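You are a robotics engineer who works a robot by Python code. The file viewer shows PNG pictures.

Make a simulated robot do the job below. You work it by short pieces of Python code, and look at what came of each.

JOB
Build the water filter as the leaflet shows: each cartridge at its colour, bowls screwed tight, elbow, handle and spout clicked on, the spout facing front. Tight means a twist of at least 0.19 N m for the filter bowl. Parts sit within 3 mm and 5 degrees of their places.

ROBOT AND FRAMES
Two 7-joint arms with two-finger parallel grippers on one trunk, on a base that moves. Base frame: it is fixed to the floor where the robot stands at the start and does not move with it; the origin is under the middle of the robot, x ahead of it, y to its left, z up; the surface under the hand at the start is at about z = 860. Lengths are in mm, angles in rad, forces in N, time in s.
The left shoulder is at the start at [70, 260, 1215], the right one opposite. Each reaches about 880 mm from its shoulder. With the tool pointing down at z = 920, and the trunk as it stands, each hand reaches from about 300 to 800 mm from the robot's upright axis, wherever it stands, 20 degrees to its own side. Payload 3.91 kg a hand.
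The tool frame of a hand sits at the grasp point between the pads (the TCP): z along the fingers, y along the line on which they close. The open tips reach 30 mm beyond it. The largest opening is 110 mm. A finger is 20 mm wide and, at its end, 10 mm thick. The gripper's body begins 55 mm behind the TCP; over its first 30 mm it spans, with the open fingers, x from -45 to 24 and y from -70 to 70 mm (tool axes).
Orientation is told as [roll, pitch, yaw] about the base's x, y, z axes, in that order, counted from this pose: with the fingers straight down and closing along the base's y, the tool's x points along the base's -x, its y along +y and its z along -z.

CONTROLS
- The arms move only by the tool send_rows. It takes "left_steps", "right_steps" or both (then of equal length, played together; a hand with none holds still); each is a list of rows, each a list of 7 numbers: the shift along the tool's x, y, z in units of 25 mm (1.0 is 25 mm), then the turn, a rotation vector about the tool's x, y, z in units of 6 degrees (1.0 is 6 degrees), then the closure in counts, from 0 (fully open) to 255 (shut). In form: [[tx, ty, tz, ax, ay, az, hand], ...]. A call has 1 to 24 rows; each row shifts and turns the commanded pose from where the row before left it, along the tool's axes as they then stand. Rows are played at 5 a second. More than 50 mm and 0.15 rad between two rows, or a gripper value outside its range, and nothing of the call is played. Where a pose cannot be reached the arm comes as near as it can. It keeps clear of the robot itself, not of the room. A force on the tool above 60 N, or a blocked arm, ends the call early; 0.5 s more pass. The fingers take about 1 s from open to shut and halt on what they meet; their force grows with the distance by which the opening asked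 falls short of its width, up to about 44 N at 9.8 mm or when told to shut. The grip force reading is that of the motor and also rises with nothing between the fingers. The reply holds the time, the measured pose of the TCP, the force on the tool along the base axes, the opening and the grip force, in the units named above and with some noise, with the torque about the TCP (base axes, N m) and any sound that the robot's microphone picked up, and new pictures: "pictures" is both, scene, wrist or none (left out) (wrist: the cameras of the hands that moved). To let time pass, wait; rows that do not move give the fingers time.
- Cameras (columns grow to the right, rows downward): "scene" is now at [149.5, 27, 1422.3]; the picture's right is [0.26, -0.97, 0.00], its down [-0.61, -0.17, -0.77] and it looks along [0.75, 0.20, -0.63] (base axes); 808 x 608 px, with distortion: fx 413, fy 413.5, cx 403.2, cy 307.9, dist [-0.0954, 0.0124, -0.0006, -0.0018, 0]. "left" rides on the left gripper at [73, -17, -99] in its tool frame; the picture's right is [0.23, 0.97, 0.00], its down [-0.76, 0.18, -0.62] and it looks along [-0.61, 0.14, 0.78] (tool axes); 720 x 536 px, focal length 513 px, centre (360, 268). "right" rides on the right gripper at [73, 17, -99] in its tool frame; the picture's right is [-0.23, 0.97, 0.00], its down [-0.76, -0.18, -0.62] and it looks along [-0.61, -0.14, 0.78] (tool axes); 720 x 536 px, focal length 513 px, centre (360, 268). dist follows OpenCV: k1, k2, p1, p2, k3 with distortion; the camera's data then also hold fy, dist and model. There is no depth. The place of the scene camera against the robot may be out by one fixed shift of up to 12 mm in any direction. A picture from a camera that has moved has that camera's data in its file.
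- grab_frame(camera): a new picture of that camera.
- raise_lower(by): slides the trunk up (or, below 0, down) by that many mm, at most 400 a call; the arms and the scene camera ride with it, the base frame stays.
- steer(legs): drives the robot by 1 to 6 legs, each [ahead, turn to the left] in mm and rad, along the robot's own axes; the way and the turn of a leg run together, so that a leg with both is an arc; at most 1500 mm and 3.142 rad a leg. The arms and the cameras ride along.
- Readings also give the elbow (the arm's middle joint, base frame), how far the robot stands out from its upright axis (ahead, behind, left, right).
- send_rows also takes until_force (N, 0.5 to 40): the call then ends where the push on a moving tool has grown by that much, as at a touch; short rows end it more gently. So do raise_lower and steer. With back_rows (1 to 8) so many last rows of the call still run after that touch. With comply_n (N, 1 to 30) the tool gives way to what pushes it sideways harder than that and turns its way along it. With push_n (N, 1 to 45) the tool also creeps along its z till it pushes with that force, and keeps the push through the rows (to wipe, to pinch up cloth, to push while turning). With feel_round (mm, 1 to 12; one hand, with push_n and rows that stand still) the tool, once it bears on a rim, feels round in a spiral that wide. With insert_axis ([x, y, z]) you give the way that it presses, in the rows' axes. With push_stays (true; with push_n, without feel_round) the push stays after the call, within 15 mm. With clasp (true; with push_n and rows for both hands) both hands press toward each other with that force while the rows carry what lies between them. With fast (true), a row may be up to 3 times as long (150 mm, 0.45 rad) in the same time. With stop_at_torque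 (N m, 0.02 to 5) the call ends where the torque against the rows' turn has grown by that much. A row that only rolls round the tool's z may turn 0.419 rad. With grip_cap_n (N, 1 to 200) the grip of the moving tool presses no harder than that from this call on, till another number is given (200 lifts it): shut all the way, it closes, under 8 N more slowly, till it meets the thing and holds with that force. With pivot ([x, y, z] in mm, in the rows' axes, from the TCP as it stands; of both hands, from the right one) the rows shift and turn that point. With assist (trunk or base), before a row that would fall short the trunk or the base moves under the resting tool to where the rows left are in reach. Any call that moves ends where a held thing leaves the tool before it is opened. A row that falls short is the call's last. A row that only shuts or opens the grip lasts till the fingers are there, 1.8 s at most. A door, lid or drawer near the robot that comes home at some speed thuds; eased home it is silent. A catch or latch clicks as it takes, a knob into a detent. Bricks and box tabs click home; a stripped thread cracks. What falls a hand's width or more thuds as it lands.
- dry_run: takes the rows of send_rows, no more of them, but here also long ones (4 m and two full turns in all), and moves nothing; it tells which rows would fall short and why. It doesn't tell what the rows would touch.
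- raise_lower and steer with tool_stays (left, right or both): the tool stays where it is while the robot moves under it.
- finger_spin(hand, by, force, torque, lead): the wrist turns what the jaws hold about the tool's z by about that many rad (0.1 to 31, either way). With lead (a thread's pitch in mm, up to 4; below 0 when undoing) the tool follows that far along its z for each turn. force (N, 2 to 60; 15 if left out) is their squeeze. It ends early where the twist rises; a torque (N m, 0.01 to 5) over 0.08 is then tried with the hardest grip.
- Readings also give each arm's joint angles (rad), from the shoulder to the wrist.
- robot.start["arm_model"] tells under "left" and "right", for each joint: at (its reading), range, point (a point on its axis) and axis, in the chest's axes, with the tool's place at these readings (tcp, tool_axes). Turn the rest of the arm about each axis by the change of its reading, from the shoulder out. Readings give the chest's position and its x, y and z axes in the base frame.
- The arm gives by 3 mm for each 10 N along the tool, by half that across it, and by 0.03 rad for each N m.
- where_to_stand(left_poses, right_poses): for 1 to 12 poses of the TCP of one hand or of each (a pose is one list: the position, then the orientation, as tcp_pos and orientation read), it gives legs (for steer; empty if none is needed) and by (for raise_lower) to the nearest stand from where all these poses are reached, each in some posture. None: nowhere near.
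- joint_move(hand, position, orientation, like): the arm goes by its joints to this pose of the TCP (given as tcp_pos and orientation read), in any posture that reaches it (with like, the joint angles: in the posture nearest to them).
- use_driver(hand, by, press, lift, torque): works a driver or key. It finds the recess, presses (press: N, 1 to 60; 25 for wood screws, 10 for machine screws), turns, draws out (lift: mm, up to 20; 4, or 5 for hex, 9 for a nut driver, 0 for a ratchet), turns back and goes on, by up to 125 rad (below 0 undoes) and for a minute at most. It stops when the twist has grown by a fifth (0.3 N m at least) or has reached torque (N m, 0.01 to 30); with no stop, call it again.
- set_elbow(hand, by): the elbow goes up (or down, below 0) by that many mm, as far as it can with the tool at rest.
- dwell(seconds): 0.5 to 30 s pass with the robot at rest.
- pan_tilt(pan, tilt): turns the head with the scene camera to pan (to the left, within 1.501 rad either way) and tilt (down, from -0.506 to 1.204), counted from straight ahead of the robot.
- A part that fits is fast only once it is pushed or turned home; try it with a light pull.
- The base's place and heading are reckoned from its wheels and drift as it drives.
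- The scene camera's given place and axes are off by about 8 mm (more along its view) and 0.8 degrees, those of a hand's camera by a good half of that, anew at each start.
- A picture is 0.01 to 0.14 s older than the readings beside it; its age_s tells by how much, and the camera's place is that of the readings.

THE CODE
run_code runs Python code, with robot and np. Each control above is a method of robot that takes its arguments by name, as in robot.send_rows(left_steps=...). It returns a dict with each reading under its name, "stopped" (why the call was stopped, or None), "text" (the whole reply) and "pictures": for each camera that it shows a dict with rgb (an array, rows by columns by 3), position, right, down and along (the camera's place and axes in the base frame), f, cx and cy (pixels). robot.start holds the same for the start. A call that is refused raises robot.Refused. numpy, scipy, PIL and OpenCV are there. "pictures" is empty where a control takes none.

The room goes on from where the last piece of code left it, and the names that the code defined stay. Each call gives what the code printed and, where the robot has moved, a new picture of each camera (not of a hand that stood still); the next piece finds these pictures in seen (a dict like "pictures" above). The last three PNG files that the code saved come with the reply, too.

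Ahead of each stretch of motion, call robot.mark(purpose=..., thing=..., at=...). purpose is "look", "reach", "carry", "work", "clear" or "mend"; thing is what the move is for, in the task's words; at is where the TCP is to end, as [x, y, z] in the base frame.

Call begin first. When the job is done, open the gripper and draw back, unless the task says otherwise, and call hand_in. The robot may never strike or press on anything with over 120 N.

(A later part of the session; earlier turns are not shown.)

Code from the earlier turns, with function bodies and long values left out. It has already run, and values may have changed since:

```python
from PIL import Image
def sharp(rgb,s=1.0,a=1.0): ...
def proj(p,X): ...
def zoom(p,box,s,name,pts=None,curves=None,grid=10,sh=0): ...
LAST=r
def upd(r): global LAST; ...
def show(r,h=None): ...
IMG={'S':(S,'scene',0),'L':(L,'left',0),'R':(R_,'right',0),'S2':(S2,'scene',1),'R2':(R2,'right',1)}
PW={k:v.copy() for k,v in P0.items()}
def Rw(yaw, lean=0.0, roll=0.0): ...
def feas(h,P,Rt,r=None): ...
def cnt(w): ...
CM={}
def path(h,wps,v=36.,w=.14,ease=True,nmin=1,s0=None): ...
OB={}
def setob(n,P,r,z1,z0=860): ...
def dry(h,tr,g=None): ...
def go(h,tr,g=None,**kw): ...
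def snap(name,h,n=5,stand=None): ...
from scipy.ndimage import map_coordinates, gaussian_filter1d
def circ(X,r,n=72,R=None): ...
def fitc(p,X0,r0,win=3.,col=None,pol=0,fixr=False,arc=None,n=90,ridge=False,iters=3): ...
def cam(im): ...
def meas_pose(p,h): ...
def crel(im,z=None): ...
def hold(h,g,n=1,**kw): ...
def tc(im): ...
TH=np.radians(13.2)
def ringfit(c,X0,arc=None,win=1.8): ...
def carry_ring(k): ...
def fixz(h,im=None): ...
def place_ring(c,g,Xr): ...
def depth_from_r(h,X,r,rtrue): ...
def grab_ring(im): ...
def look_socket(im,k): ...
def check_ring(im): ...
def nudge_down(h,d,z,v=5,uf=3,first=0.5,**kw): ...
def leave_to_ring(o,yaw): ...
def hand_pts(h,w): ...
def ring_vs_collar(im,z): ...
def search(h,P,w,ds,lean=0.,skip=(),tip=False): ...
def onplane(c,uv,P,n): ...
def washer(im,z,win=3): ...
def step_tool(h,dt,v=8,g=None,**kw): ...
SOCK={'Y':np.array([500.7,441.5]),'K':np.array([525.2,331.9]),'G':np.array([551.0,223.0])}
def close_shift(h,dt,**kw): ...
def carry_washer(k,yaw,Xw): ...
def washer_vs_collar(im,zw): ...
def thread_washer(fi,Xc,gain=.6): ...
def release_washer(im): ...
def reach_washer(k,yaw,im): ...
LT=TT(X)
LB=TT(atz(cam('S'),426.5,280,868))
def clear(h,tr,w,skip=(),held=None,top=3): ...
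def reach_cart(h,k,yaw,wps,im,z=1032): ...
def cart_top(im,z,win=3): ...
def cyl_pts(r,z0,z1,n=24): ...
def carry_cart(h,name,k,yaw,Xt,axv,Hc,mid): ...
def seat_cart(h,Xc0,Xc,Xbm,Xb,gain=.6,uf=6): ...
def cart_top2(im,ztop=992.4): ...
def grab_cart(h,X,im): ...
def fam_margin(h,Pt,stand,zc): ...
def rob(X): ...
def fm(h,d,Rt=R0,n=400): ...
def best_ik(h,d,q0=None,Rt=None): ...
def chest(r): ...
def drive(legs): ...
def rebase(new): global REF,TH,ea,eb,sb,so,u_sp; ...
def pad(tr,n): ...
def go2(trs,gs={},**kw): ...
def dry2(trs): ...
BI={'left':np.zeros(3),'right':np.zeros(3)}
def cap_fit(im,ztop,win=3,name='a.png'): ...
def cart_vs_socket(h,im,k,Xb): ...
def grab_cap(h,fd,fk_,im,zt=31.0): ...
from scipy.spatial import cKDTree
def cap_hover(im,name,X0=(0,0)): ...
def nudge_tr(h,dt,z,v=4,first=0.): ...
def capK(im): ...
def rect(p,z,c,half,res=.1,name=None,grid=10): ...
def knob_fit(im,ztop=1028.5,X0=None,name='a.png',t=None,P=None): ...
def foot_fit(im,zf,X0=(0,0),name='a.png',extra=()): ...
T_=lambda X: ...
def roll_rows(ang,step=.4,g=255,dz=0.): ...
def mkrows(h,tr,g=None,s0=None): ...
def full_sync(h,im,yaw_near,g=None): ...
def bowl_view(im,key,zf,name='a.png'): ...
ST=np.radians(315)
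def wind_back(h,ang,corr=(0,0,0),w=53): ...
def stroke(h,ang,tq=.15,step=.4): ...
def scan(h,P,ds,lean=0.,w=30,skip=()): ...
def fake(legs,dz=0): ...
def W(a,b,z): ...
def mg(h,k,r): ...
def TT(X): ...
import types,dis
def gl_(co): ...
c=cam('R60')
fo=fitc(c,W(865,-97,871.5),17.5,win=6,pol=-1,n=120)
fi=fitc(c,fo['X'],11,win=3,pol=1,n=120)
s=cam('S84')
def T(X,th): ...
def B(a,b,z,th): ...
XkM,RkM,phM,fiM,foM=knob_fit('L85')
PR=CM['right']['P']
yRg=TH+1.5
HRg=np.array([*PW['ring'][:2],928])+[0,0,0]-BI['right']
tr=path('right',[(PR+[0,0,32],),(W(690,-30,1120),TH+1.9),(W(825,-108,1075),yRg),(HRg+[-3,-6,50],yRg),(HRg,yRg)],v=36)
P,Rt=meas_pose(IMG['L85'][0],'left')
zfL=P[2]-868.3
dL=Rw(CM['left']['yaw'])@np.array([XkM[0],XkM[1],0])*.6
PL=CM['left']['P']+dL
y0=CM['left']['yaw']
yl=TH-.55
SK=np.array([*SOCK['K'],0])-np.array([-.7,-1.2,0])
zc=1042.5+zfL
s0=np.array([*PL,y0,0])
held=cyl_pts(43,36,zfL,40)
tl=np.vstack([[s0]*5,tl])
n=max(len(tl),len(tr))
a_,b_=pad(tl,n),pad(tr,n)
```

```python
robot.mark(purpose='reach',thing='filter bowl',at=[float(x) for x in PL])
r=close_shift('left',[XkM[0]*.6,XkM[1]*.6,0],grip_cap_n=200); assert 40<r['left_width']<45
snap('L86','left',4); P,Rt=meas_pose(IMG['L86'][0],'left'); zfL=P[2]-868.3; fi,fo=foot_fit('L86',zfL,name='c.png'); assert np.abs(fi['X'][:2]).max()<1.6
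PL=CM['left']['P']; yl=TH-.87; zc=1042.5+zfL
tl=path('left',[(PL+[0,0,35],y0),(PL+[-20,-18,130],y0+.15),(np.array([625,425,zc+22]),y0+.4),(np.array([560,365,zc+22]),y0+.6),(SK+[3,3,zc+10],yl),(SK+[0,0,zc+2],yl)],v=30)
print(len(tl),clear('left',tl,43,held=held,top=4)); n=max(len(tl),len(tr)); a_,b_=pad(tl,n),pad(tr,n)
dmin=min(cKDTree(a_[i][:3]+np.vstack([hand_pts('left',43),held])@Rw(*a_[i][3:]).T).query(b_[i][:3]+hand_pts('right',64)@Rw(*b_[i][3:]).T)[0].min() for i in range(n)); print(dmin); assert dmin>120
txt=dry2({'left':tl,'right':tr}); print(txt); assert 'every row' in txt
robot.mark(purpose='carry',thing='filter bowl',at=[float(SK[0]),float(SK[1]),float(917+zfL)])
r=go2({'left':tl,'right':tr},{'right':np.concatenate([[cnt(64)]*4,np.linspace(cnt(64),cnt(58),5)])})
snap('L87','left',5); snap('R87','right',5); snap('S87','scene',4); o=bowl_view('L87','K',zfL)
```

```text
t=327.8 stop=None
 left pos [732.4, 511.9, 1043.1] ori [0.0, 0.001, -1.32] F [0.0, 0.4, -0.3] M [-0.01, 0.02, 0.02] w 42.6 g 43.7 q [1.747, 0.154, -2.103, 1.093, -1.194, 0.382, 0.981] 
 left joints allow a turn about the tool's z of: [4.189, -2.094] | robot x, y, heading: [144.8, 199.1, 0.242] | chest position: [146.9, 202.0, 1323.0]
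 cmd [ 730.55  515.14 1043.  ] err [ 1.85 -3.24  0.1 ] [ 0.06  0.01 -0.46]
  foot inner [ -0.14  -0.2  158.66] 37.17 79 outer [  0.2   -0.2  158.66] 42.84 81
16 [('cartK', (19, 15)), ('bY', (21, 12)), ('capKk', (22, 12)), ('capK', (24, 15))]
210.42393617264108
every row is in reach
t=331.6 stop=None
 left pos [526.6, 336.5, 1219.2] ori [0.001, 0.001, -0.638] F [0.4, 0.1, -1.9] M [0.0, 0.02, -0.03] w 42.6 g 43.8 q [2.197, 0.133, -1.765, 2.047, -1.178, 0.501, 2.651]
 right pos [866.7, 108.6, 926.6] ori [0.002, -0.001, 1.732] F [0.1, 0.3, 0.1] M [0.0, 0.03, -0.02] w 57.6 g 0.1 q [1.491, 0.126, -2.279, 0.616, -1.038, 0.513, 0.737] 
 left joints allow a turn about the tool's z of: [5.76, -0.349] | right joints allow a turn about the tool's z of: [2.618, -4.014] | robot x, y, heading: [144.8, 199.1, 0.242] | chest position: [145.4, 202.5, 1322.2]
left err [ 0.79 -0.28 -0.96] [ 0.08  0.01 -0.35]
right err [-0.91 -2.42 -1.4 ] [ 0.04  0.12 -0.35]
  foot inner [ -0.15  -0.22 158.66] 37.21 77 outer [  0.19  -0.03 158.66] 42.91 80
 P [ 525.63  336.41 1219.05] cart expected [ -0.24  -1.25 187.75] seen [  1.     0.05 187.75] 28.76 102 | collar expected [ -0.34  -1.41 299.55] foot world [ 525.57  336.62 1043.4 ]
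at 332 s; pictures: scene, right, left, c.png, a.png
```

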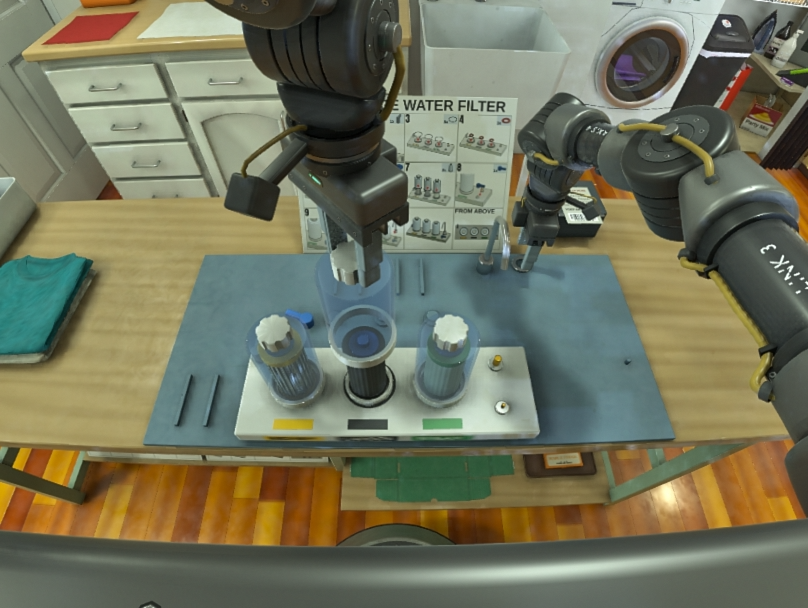

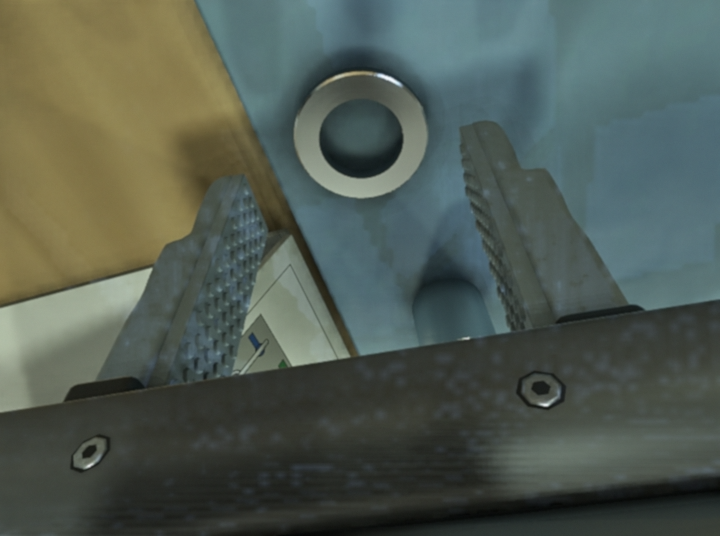

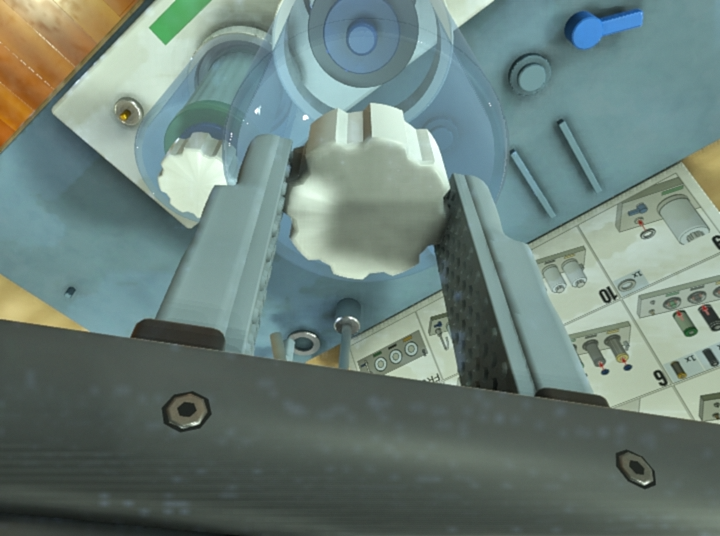

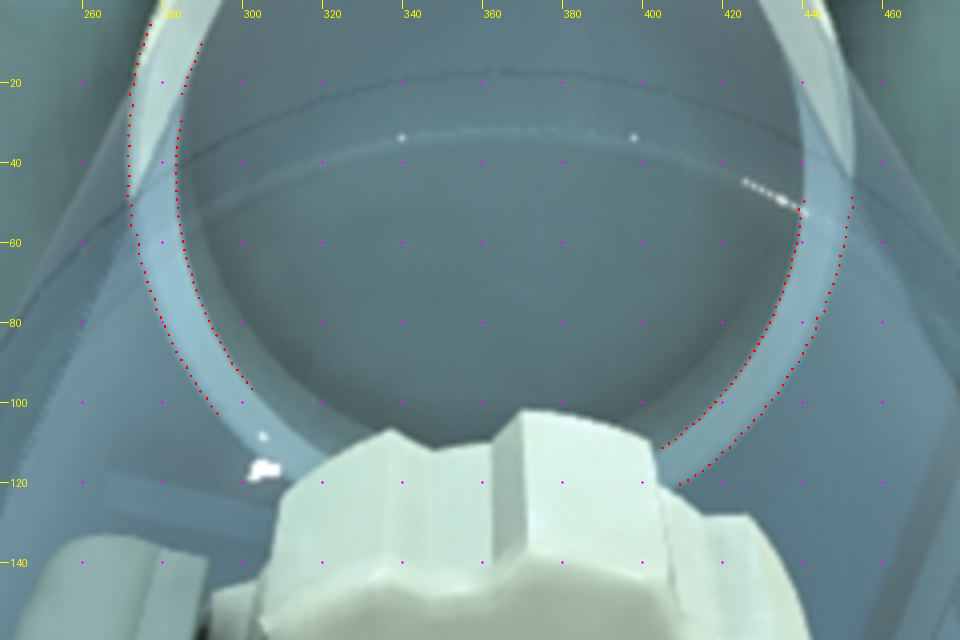

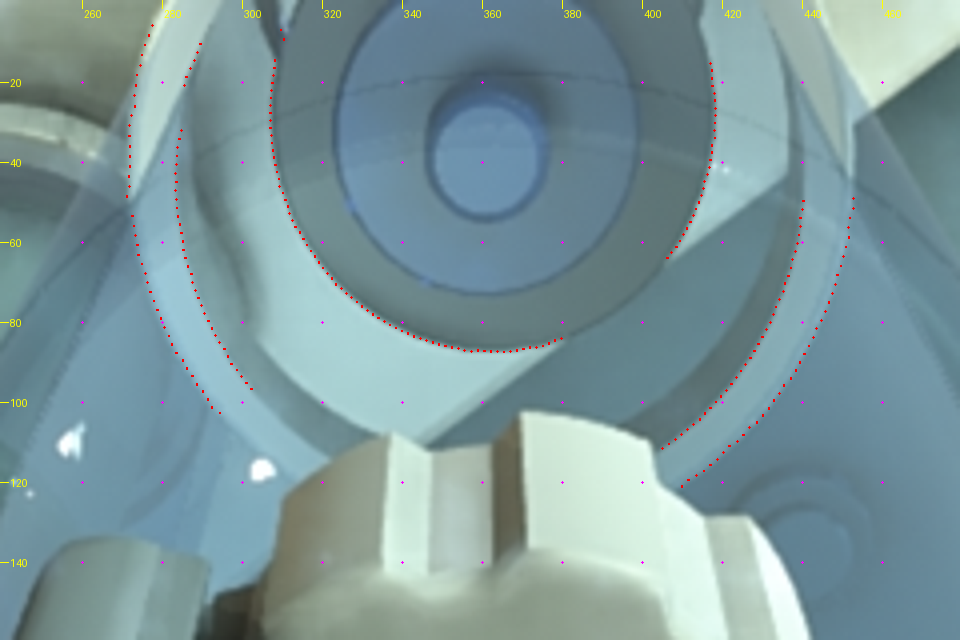

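```python
G=np.array([SK[0]-.3,SK[1]+.2,922.5+zfL])
r=go('left',path('left',[(G,)],v=18))
snap('L88','left',6); snap('S88','scene',6); P,Rt,Xf,fc,Xc=bowl_view('L88','K',zfL)
s=cam('S88'); zoom(s,(325,345,415,420),11,'b.png',curves=[proj(s,circ(P+Rt@np.array([0,-.1,zfL]),43)),proj(s,circ([*SOCK['K'],907],41.4))],grid=10,sh=.6)
```

```text
t=333.8 stop=None
 left pos [526.7, 336.6, 1097.6] ori [0.001, 0.003, -0.638] F [-0.7, -0.6, -2.0] M [0.02, 0.0, -0.02] w 42.6 g 43.8 q [1.958, 0.077, -1.899, 2.084, -1.129, 0.197, 2.683] 
 left joints allow a turn about the tool's z of: [5.76, -0.349] | robot x, y, heading: [144.8, 199.1, 0.242] | chest position: [147.5, 203.0, 1322.9]
 cmd [ 525.51  336.98 1098.16] err [ 1.19 -0.38 -0.56] [ 0.15  0.1  -0.35]
  foot inner [ -0.13  -0.19 158.66] 37.21 37 outer [ -0.22   0.75 158.66] 43.15 31
 P [ 526.1   336.91 1098.72] cart expected [-0.11 -1.79 67.42] seen [ 1.22 -0.46 67.42] 28.64 92 | collar expected [ -0.28  -2.01 179.22] foot world [526.39 337.47 923.07]
at 334 s; pictures: scene, left, a.png, b.png
```

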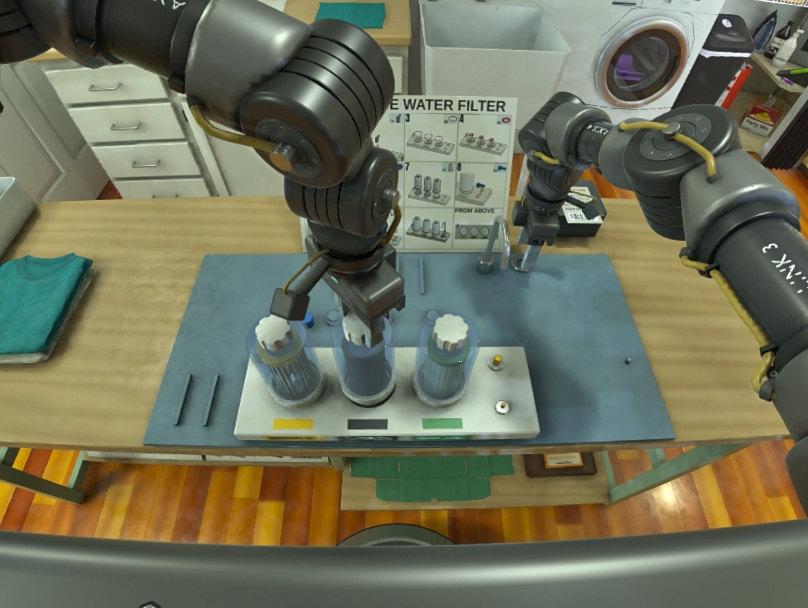

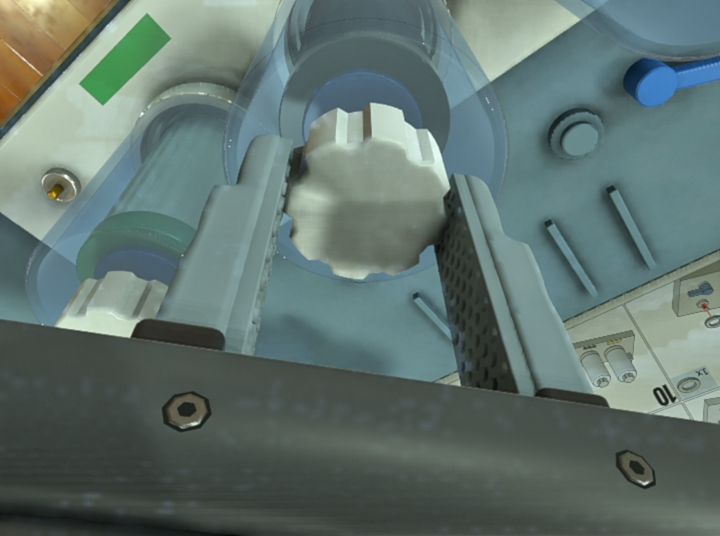

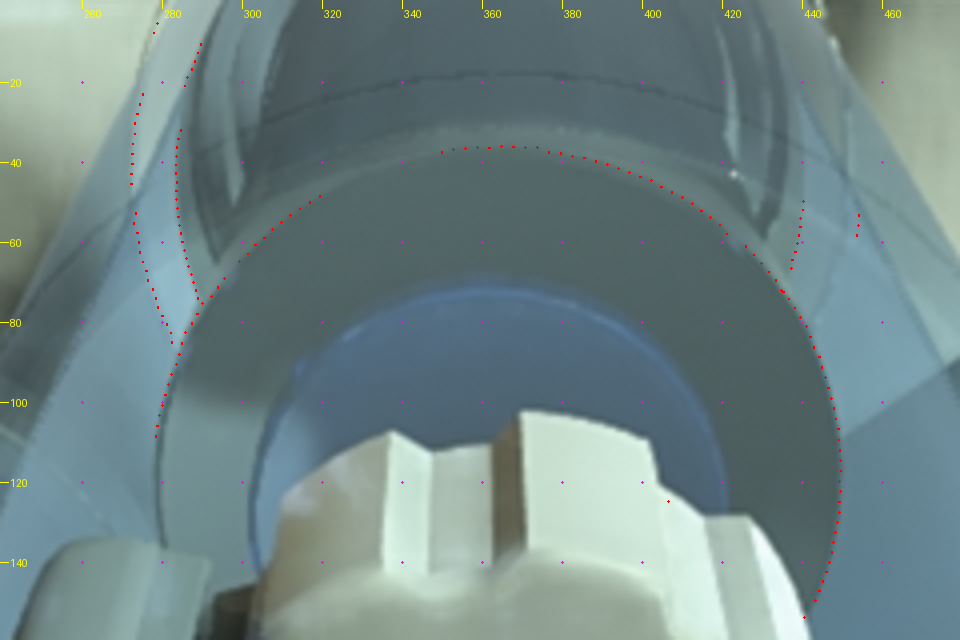

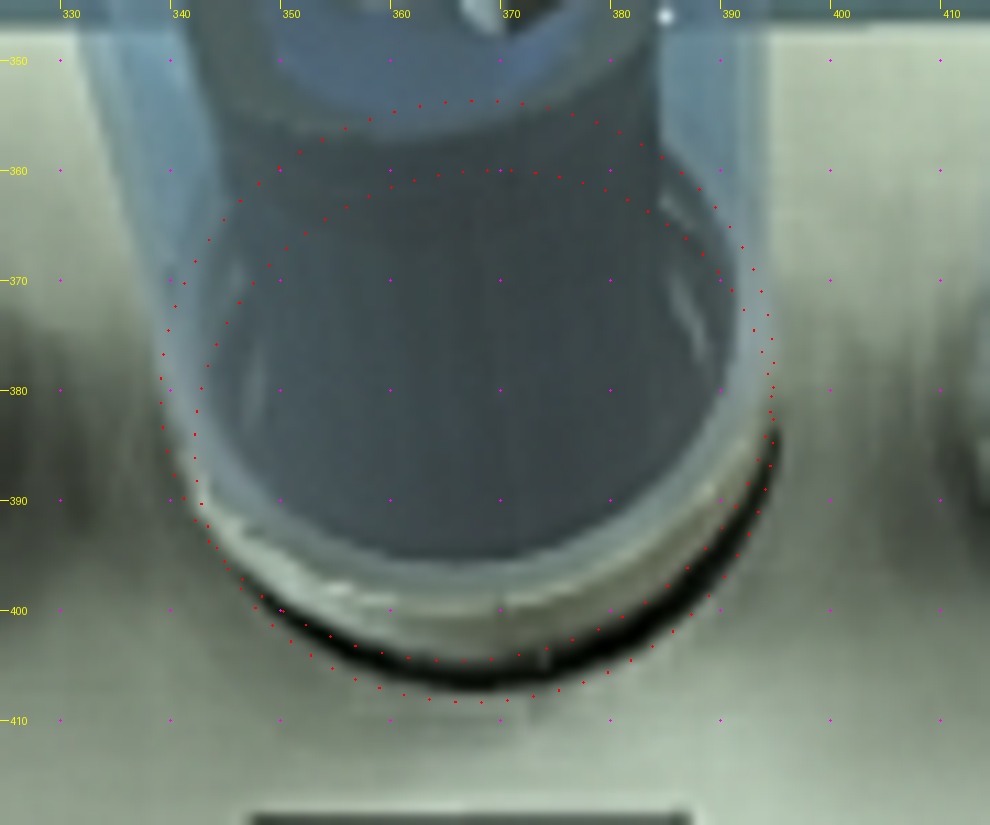

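```python
d=Rw(CM['left']['yaw'])@np.array([.4,-.5,0])
r=nudge_down('left',d,912+zfL,v=3,uf=5,first=-.5)
snap('L89','left',5); P,Rt,Xf,fc,Xc=bowl_view('L89','K',zfL); z0=P[2]
txt=robot.dry_run(left_steps=roll_rows(ST))['text']; print(txt,'foot z',z0-zfL)
if r['stopped'] and 916<z0-zfL<919.2 and 'every row' in txt:
    robot.mark(purpose='work',thing='filter bowl',at=[525,336,1084])
    r=upd(robot.send_rows(left_steps=roll_rows(ST),push_n=5,stop_at_torque=.15,grip_cap_n=25)); show(r,'left')
    snap('L90','left',4); P,Rt,Xf,fc,Xc=bowl_view('L90','K',zfL,name='b.png'); print('sank',z0-P[2])
```

```text
t=335.2 stop=stopped in row 5 (left hand): the force on the tool changed by as much as was asked; the commanded pose now lies on the row's line, as far along as the tool got
 left pos [525.8, 336.5, 1092.4] ori [-0.001, 0.001, -0.638] F [2.5, 1.9, -1.8] M [-0.53, 0.22, 0.02] w 42.6 g 44.0 q [1.944, 0.073, -1.904, 2.084, -1.129, 0.182, 2.684] 
 left joints allow a turn about the tool's z of: [5.76, -0.349] | robot x, y, heading: [144.9, 199.1, 0.242] | chest position: [147.8, 203.0, 1322.9] | stopped in row 5 (left hand): the force on the tool changed by as much as was asked; the commanded pose now lies on the row's line, as far along as the tool got
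 cmd [ 524.89  336.81 1087.66] err [ 0.91 -0.31  4.74] [-0.01  0.08 -0.35]
z now 1092.2904557491825
  foot inner [ -0.16  -0.09 158.66] 37.20 42 outer [ -0.58   0.99 158.66] 43.14 33
 P [ 525.75  336.67 1092.86] cart expected [-0.21 -1.24 61.56] seen [ 1.34  0.4  61.56] 28.62 92 | collar expected [ -0.34  -1.23 173.36] foot world [526.13 336.91 917.21]
every row is in reach foot z 917.2064554532237
t=338.8 stop=None
 left pos [526.6, 335.8, 1090.6] ori [-0.001, 0.0, 0.141] F [3.2, 0.5, 1.4] M [-0.02, -0.03, 0.03] w 42.6 g 27.5 q [2.049, 0.028, -2.053, 2.091, -0.942, 0.201, -2.796] 
 left joints allow a turn about the tool's z of: [0.175, -5.76] | robot x, y, heading: [144.8, 199.1, 0.242] | chest position: [147.7, 202.9, 1322.9]
  foot inner [ -0.23  -0.08 158.66] 37.18 42 outer [  0.83   0.36 158.66] 42.77 28
 P [ 526.37  336.14 1090.75] cart expected [ 1.29 -0.37 59.45] seen [ 0.51  0.46 59.45] 28.71 85 | collar expected [  1.22  -0.36 171.25] foot world [525.95 336.2  915.09]
sank 2.1166037878351744
at 339 s; pictures: scene, left, a.png, b.png
```

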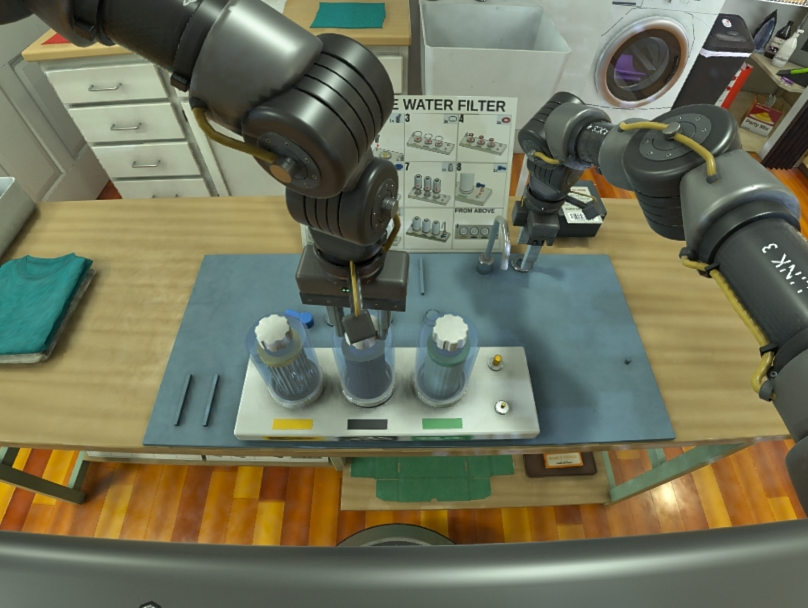

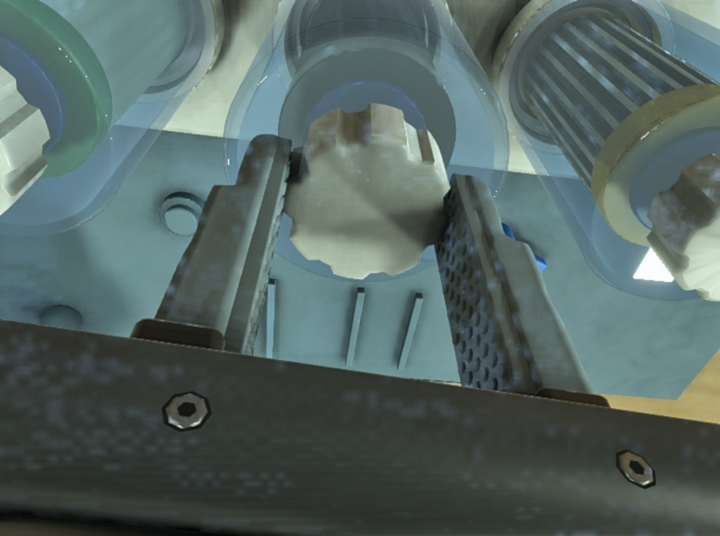

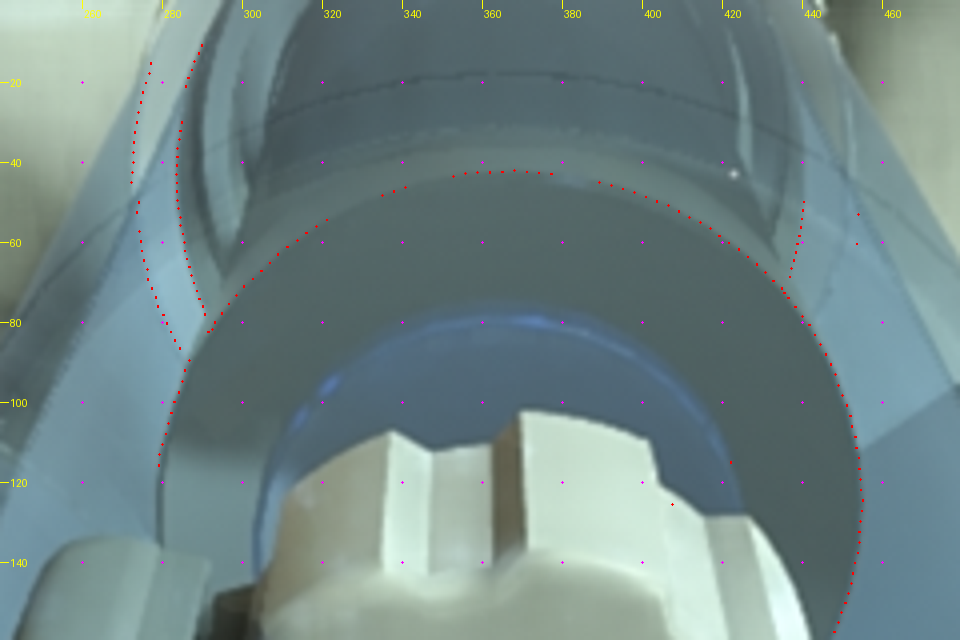

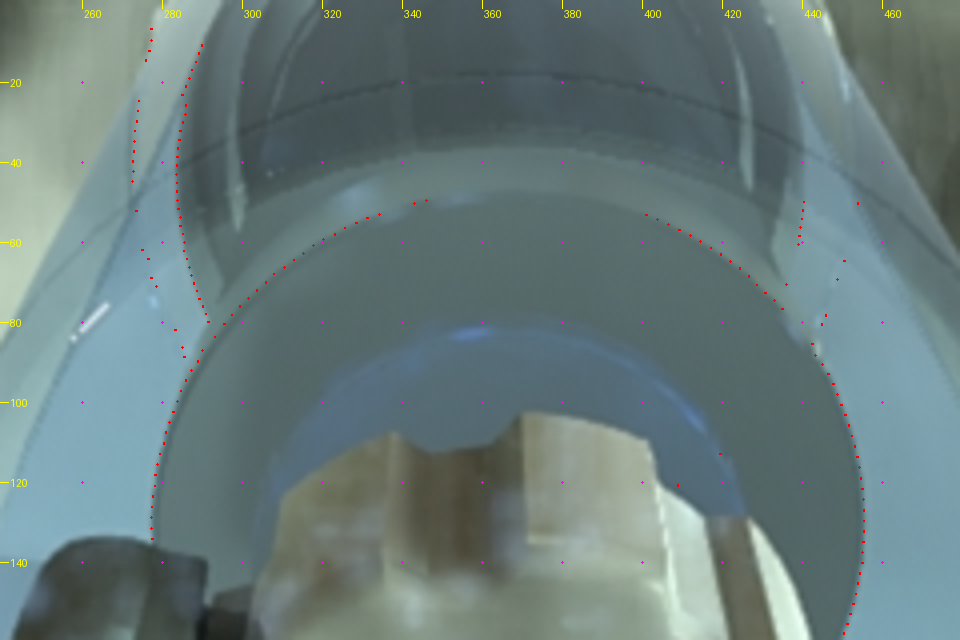

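```python
F=np.array(LAST['left_force']); r=wind_back('left',ST,corr=(F[0]*.12,F[1]*.12,1.0))
snap('L91','left',4); Xk,Rk,ph,fi,fo=knob_fit('L91',ztop=915+160.2); assert np.abs(Xk[:2]).max()<1.8
r=stroke('left',ST)
if not r['stopped'] and abs(r['left_moment'][2])<.1:
    F=np.array(r['left_force']); r=wind_back('left',ST,corr=(F[0]*.08,F[1]*.08,.6))
    r=stroke('left',ST)
snap('L92','left',4); P,Rt=meas_pose(IMG['L92'][0],'left'); print(P)
```

```text
t=342.5 stop=None
 left pos [523.9, 335.8, 1091.3] ori [0.006, -0.004, -0.64] F [-0.9, 0.2, 0.4] M [0.02, 0.01, 0.01] w 53.6 g 0.1 q [1.892, 0.086, -1.838, 2.084, -1.211, 0.162, 2.681] 
 left joints allow a turn about the tool's z of: [5.76, -0.349] | robot x, y, heading: [144.8, 199.1, 0.242] | chest position: [147.2, 202.2, 1321.6]
left [ 524.14  335.83 1091.35] knob [-0.44  1.31 16.15] R 21.70 phase 1.6 deg depth 2.05 inl 139 if R=21: [ 1.84  0.68 12.52]
  foot expected [  0.06   0.46 206.04] inner [  2.16  -1.59 206.04] 35.91 14 outer [  1.49  -1.24 206.04] 43.63 15
t=347.2 stop=None
 left pos [524.8, 336.3, 1087.9] ori [0.005, -0.002, 0.138] F [2.6, 0.6, 4.5] M [0.01, 0.02, 0.05] w 42.4 g 25.6 q [1.998, 0.045, -1.99, 2.087, -1.03, 0.187, -2.805] 
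 left joints allow a turn about the tool's z of: [0.175, -5.76] | robot x, y, heading: [144.8, 199.1, 0.242] | chest position: [147.3, 202.4, 1321.7]
  sank 3.21 1091.311174448607 1088.097216998197
t=351.0 stop=None
 left pos [525.0, 335.8, 1088.2] ori [-0.002, 0.006, -0.64] F [0.4, 0.3, 0.5] M [-0.01, -0.03, 0.02] w 53.2 g 0.0 q [1.878, 0.087, -1.834, 2.072, -1.22, 0.164, 2.669] 
 left joints allow a turn about the tool's z of: [5.76, -0.349] | robot x, y, heading: [144.8, 199.1, 0.242] | chest position: [147.3, 202.5, 1322.0]
t=355.8 stop=None
 left pos [525.3, 334.9, 1086.7] ori [0.005, -0.003, 0.141] F [3.1, 1.1, -0.2] M [0.04, 0.02, 0.05] w 42.5 g 26.1 q [1.99, 0.045, -1.988, 2.086, -1.035, 0.178, -2.808] 
 left joints allow a turn about the tool's z of: [0.175, -5.76] | robot x, y, heading: [144.8, 199.1, 0.242] | chest position: [147.5, 202.4, 1322.0]
  sank 1.91 1088.4490310417516 1086.5425545492722
[ 525.62  335.48 1086.36]
at 356 s; pictures: scene, left, a.png
```

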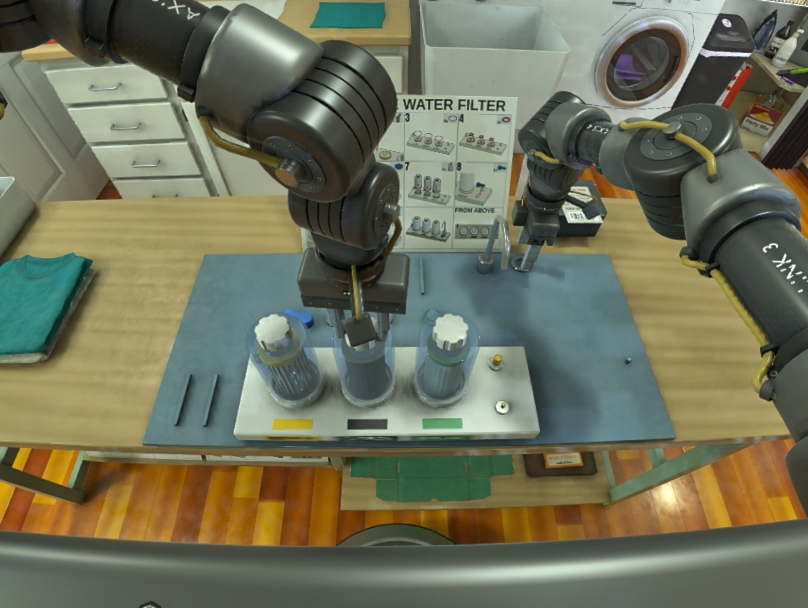

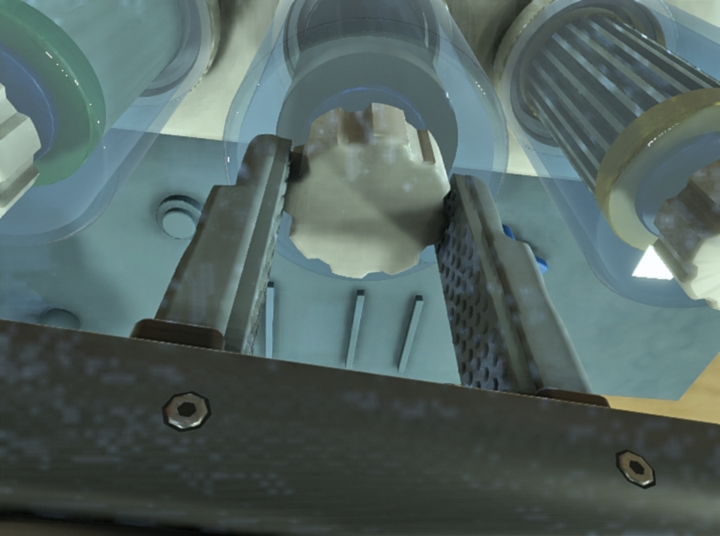

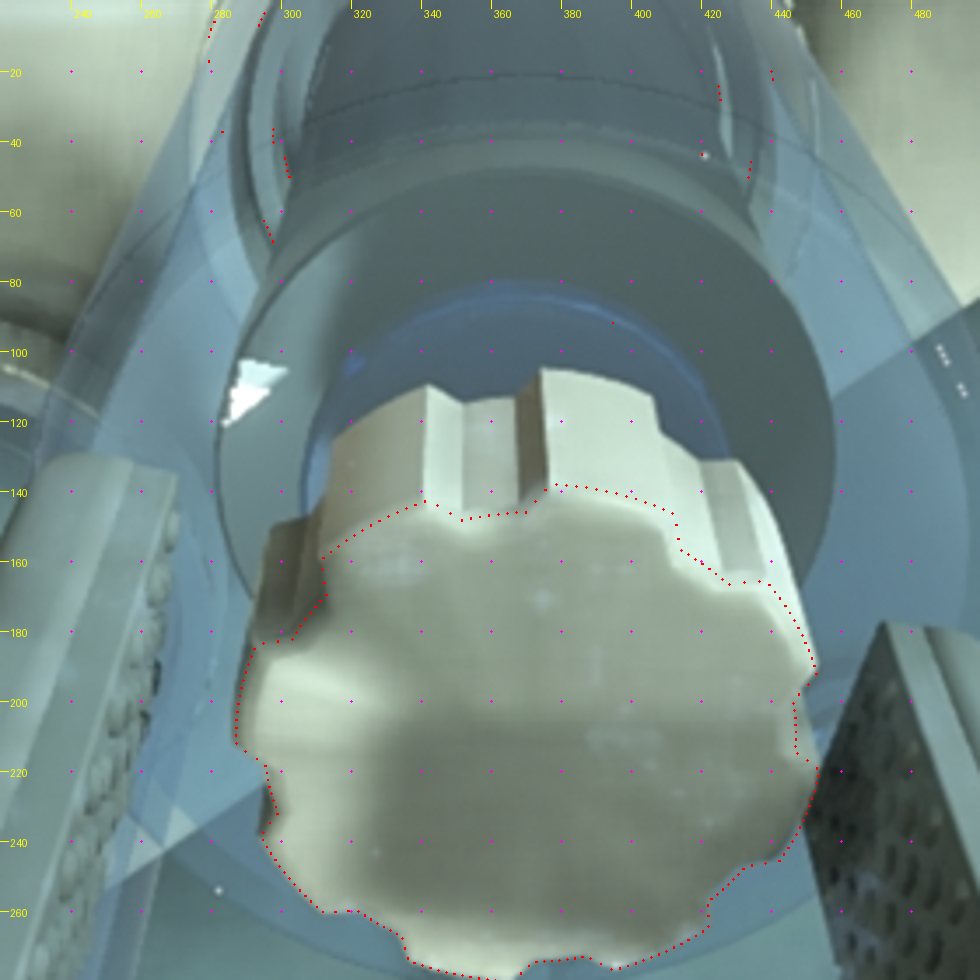

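```python
t0=LAST['clock']
r=upd(robot.finger_spin(hand='left',by=6,force=15,torque=.27,lead=3)); show(r,'left'); print(r['clock']-t0)
snap('L93','left',5); snap('S93','scene',8); P,Rt=meas_pose(IMG['L93'][0],'left'); print(P)
Xk,Rk,ph,fi,fo=knob_fit('L93',ztop=1068)
s=cam('S93'); zoom(s,(235,300,545,445),4,'b.png',curves=[proj(s,circ([*SOCK[k],908.5],43)) for k in 'YKG'],grid=0,sh=.6)
```

```text
t=380.0 stop=the twist at the wrist rose to the torque asked for
 left pos [526.5, 334.6, 1085.0] ori [0.004, -0.003, 1.981] F [0.6, 0.6, -0.2] M [0.02, 0.03, 0.02] w 64.5 g 0.1 q [1.827, 0.096, -1.784, 2.063, -1.286, 0.143, -1.007] 
 robot x, y, heading: [144.8, 199.1, 0.242] | chest position: [147.1, 202.3, 1322.0] | fingers rolled: 2.199 | strokes: 3 | stopped: the twist at the wrist rose to the torque asked for
24.19999999999999
[ 526.59  335.2  1084.55]
left [ 526.59  335.2  1084.55] knob [-0.93  0.14 16.55] R 21.67 phase 7.6 deg depth 2.13 inl 164 if R=21: [ 1.27 -0.43 13.07]
  foot expected [ -0.43  -0.62 199.25] inner [ -5.53  -1.93 199.25] 37.41 19 outer [ -7.03  -2.57 199.25] 43.97 26
at 380 s; pictures: scene, left, a.png, b.png
```

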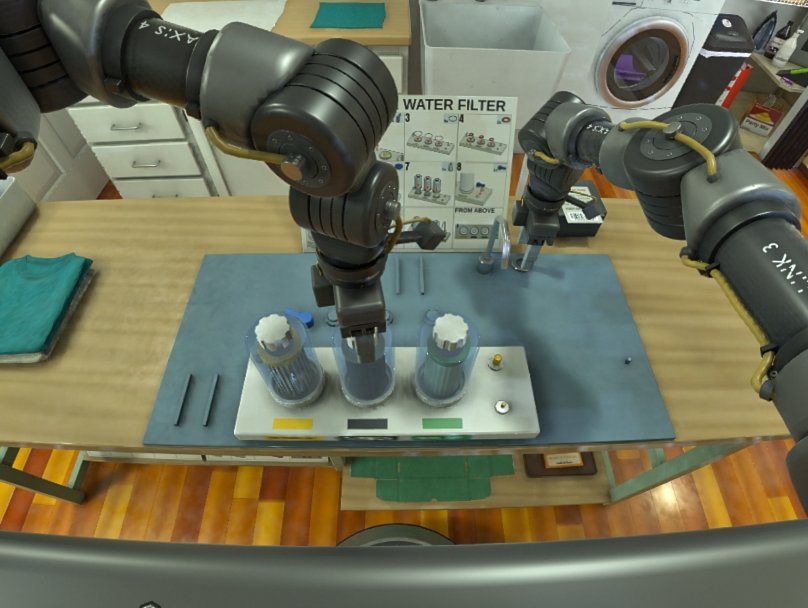

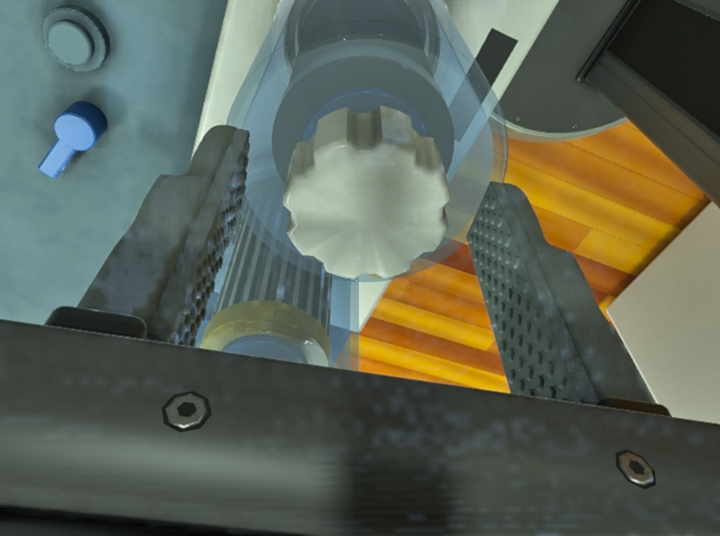

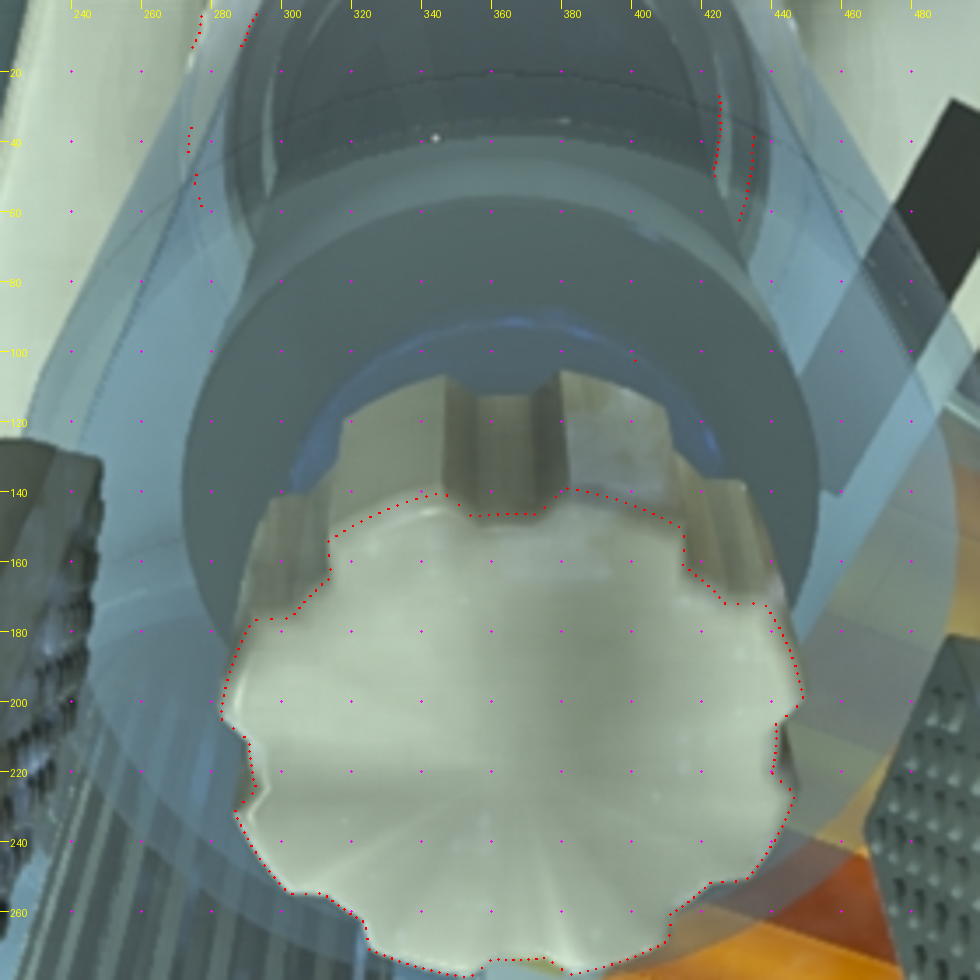

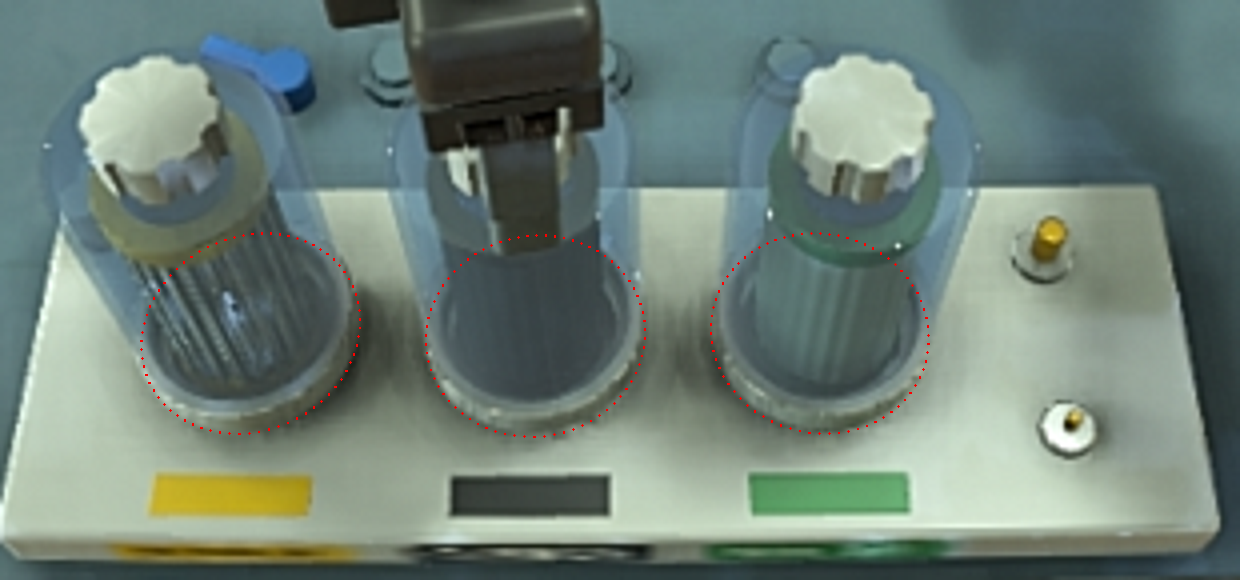

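```python
print(LB,LT)
def leaf(im,b0,b1,s0,s1,res=.2):
    c=cam(im); u=np.array([LT[0]-LB[0],LT[2]-LB[2]]); u/=np.linalg.norm(u)
    bs=np.arange(b1,b0,-res); ss=np.arange(s1,s0,-res); S_,B_=np.meshgrid(ss,bs,indexing='ij'); a=LB[0]+u[0]*S_; z=LB[2]+u[1]*S_
    X=np.stack([a*np.cos(TH)-B_*np.sin(TH),a*np.sin(TH)+B_*np.cos(TH),z],-1).reshape(-1,3); uv=proj(c,X); rgb=sharp(c['rgb'],1.0,.8)
    return Image.fromarray(np.stack([map_coordinates(rgb[...,k].astype(float),[uv[:,1],uv[:,0]],order=3).clip(0,255) for k in range(3)],-1).reshape(*S_.shape,3).astype('uint8'))
leaf('L87',-70,355,-5,200,.33).save('a.png'); leaf('S93',-70,150,-5,200,.25).save('b.png'); leaf('R78',-70,355,-5,120,.33).save('c.png')
```

```text
[900.81 -65.6  868.  ] [1051.42  -66.01 1126.08]
at 380 s; pictures: a.png, b.png, c.png
```

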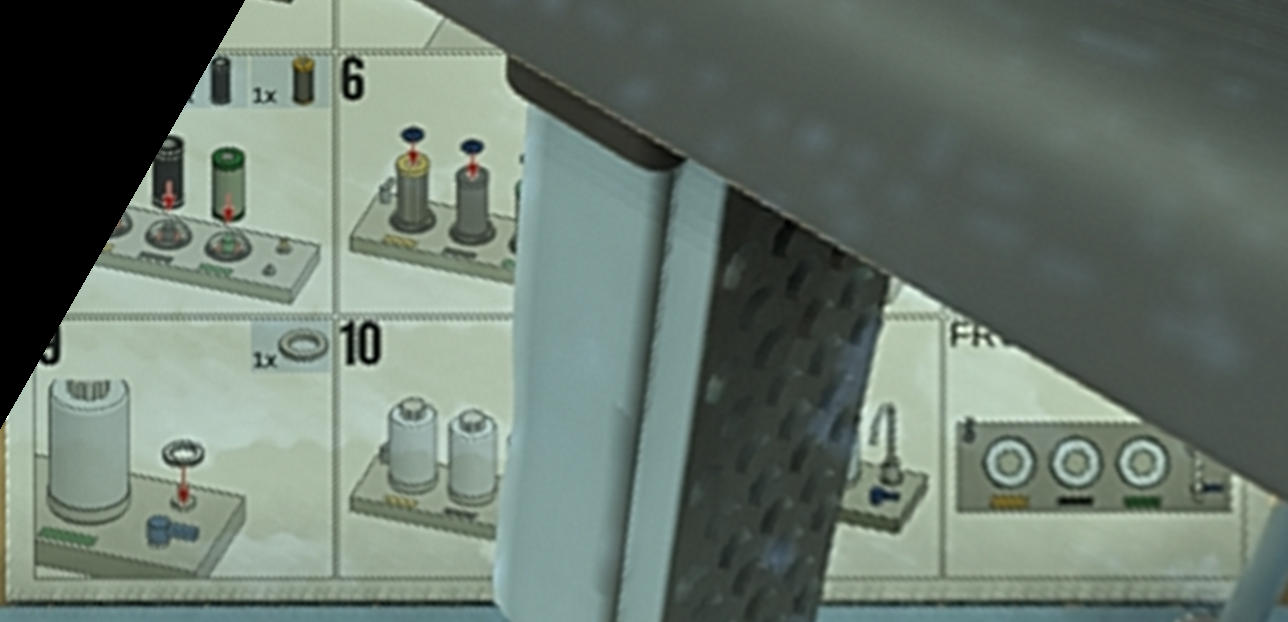

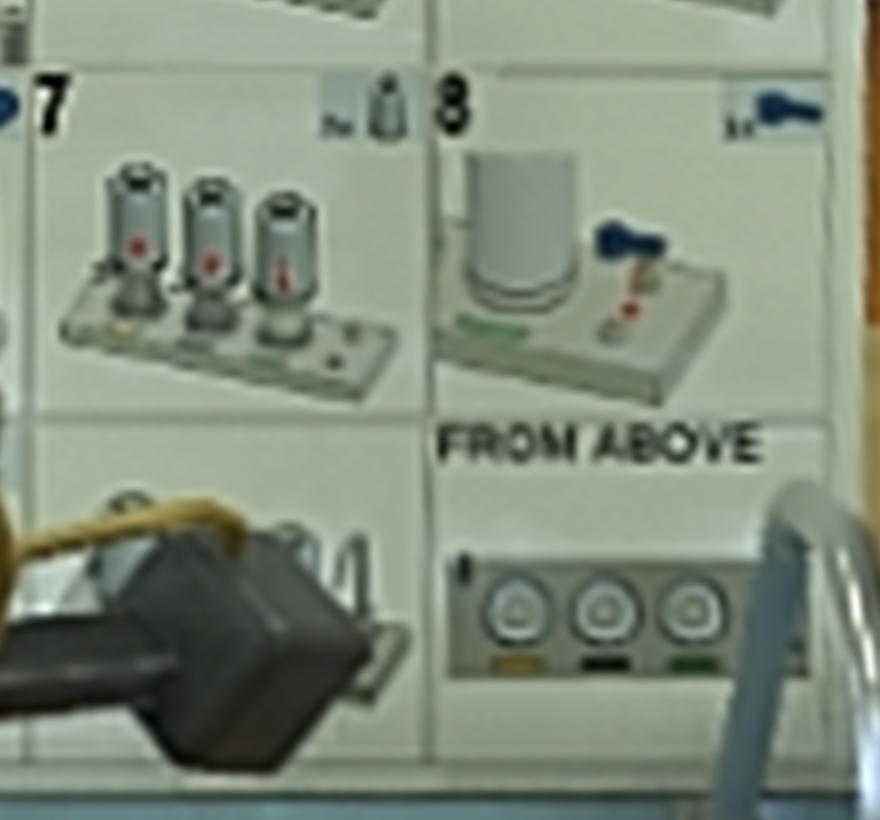

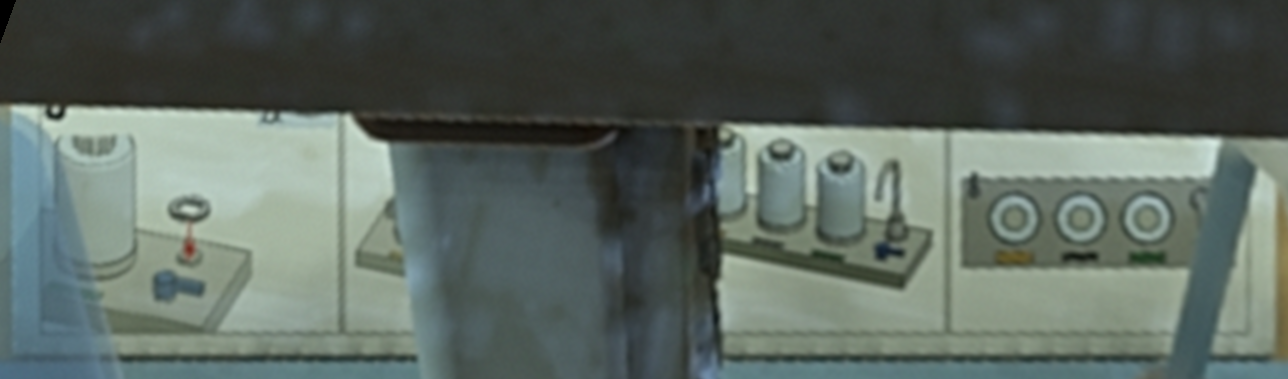

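```python
for k in('cartK','capK','capKk'): OB.pop(k)
setob('bK',SOCK['K'],43,1049); setob('bKk',SOCK['K'],22,1068)
full_sync('left','L93',1.98)
snap('R93','right',5)
def ring_fit(im,ztop=872.3,X0=(0,0),name='a.png',arc=[(60,300)]):
    h=IMG[im][1]; P,Rt=meas_pose(IMG[im][0],h); t=tc(im); z=P[2]-ztop
    fo=fitc(t,[*X0,z],21,win=3,n=160,arc=arc); fi=fitc(t,fo['X'],13.2,win=1.5,n=120)
    print(P,'ring outer',fo['X'],'%.2f'%fo['r'],fo['inl'],'inner',fi['X'],'%.2f'%fi['r'],fi['inl'])
    zoom(t,(260,40,460,260),4.5,name,curves=[fo['E'],fi['E']],grid=20); return fo,fi
fo,fi=ring_fit('R93')
# handle by triangulation of its hub top
HT=[]
for z in (886,888,890):
    o=[]
    for im in ('L62','L63','R78','L87','L88','L93'):
        f=fitc(cam(im),[629.,482.5,z],11.3,win=2.5,n=120); o.append([*f['X'][:2],f['r'],f['inl']])
    o=np.array(o); print(z,o.mean(0),o.std(0))
lH=.12; yH=TH+np.radians(247.7); RH=Rw(yH,lH)
hub=np.array([628.8,482.3,880.5]); GH=hub-RH@np.array([0,0,22.]); HH=GH+[0,0,24]-BI['left']
PL=CM['left']['P']; y0=CM['left']['yaw']
tl=path('left',[(PL+[0,0,32],y0),(W(680,255,1122),y0+.9),(HH+[8,0,150],yH-.7,lH*.5),(HH+[2,0,60],yH-.1,lH),(HH,yH,lH)],v=34,w=.148)
print(len(tl),clear('left',tl[2:],45,top=6)); print(dry('left',tl))
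```

```text
sync left [ 527.29  336.4  1084.05] 1.9838798038621628 [0.2  0.28 0.  ]
[867.3  109.05 927.84] ring outer [ 0.7   1.57 55.54] 20.96 95 inner [ 0.62  1.62 55.54] 13.35 104
886 [631.32 485.53  11.77  96.83] [0.58 0.49 0.27 7.9 ]
888 [630.36 484.86  11.7   97.17] [0.88 0.48 0.27 7.78]
890 [629.4  484.2   11.63  98.  ] [1.21 0.9  0.26 6.81]
22 [('handle', (12, 19)), ('handle2', (19, 19)), ('bKk', (22, 0)), ('bY', (31, 19)), ('barb', (41, 19)), ('bK', (41, 0))]
every row is in reach
at 380 s; pictures: scene, a.png
```

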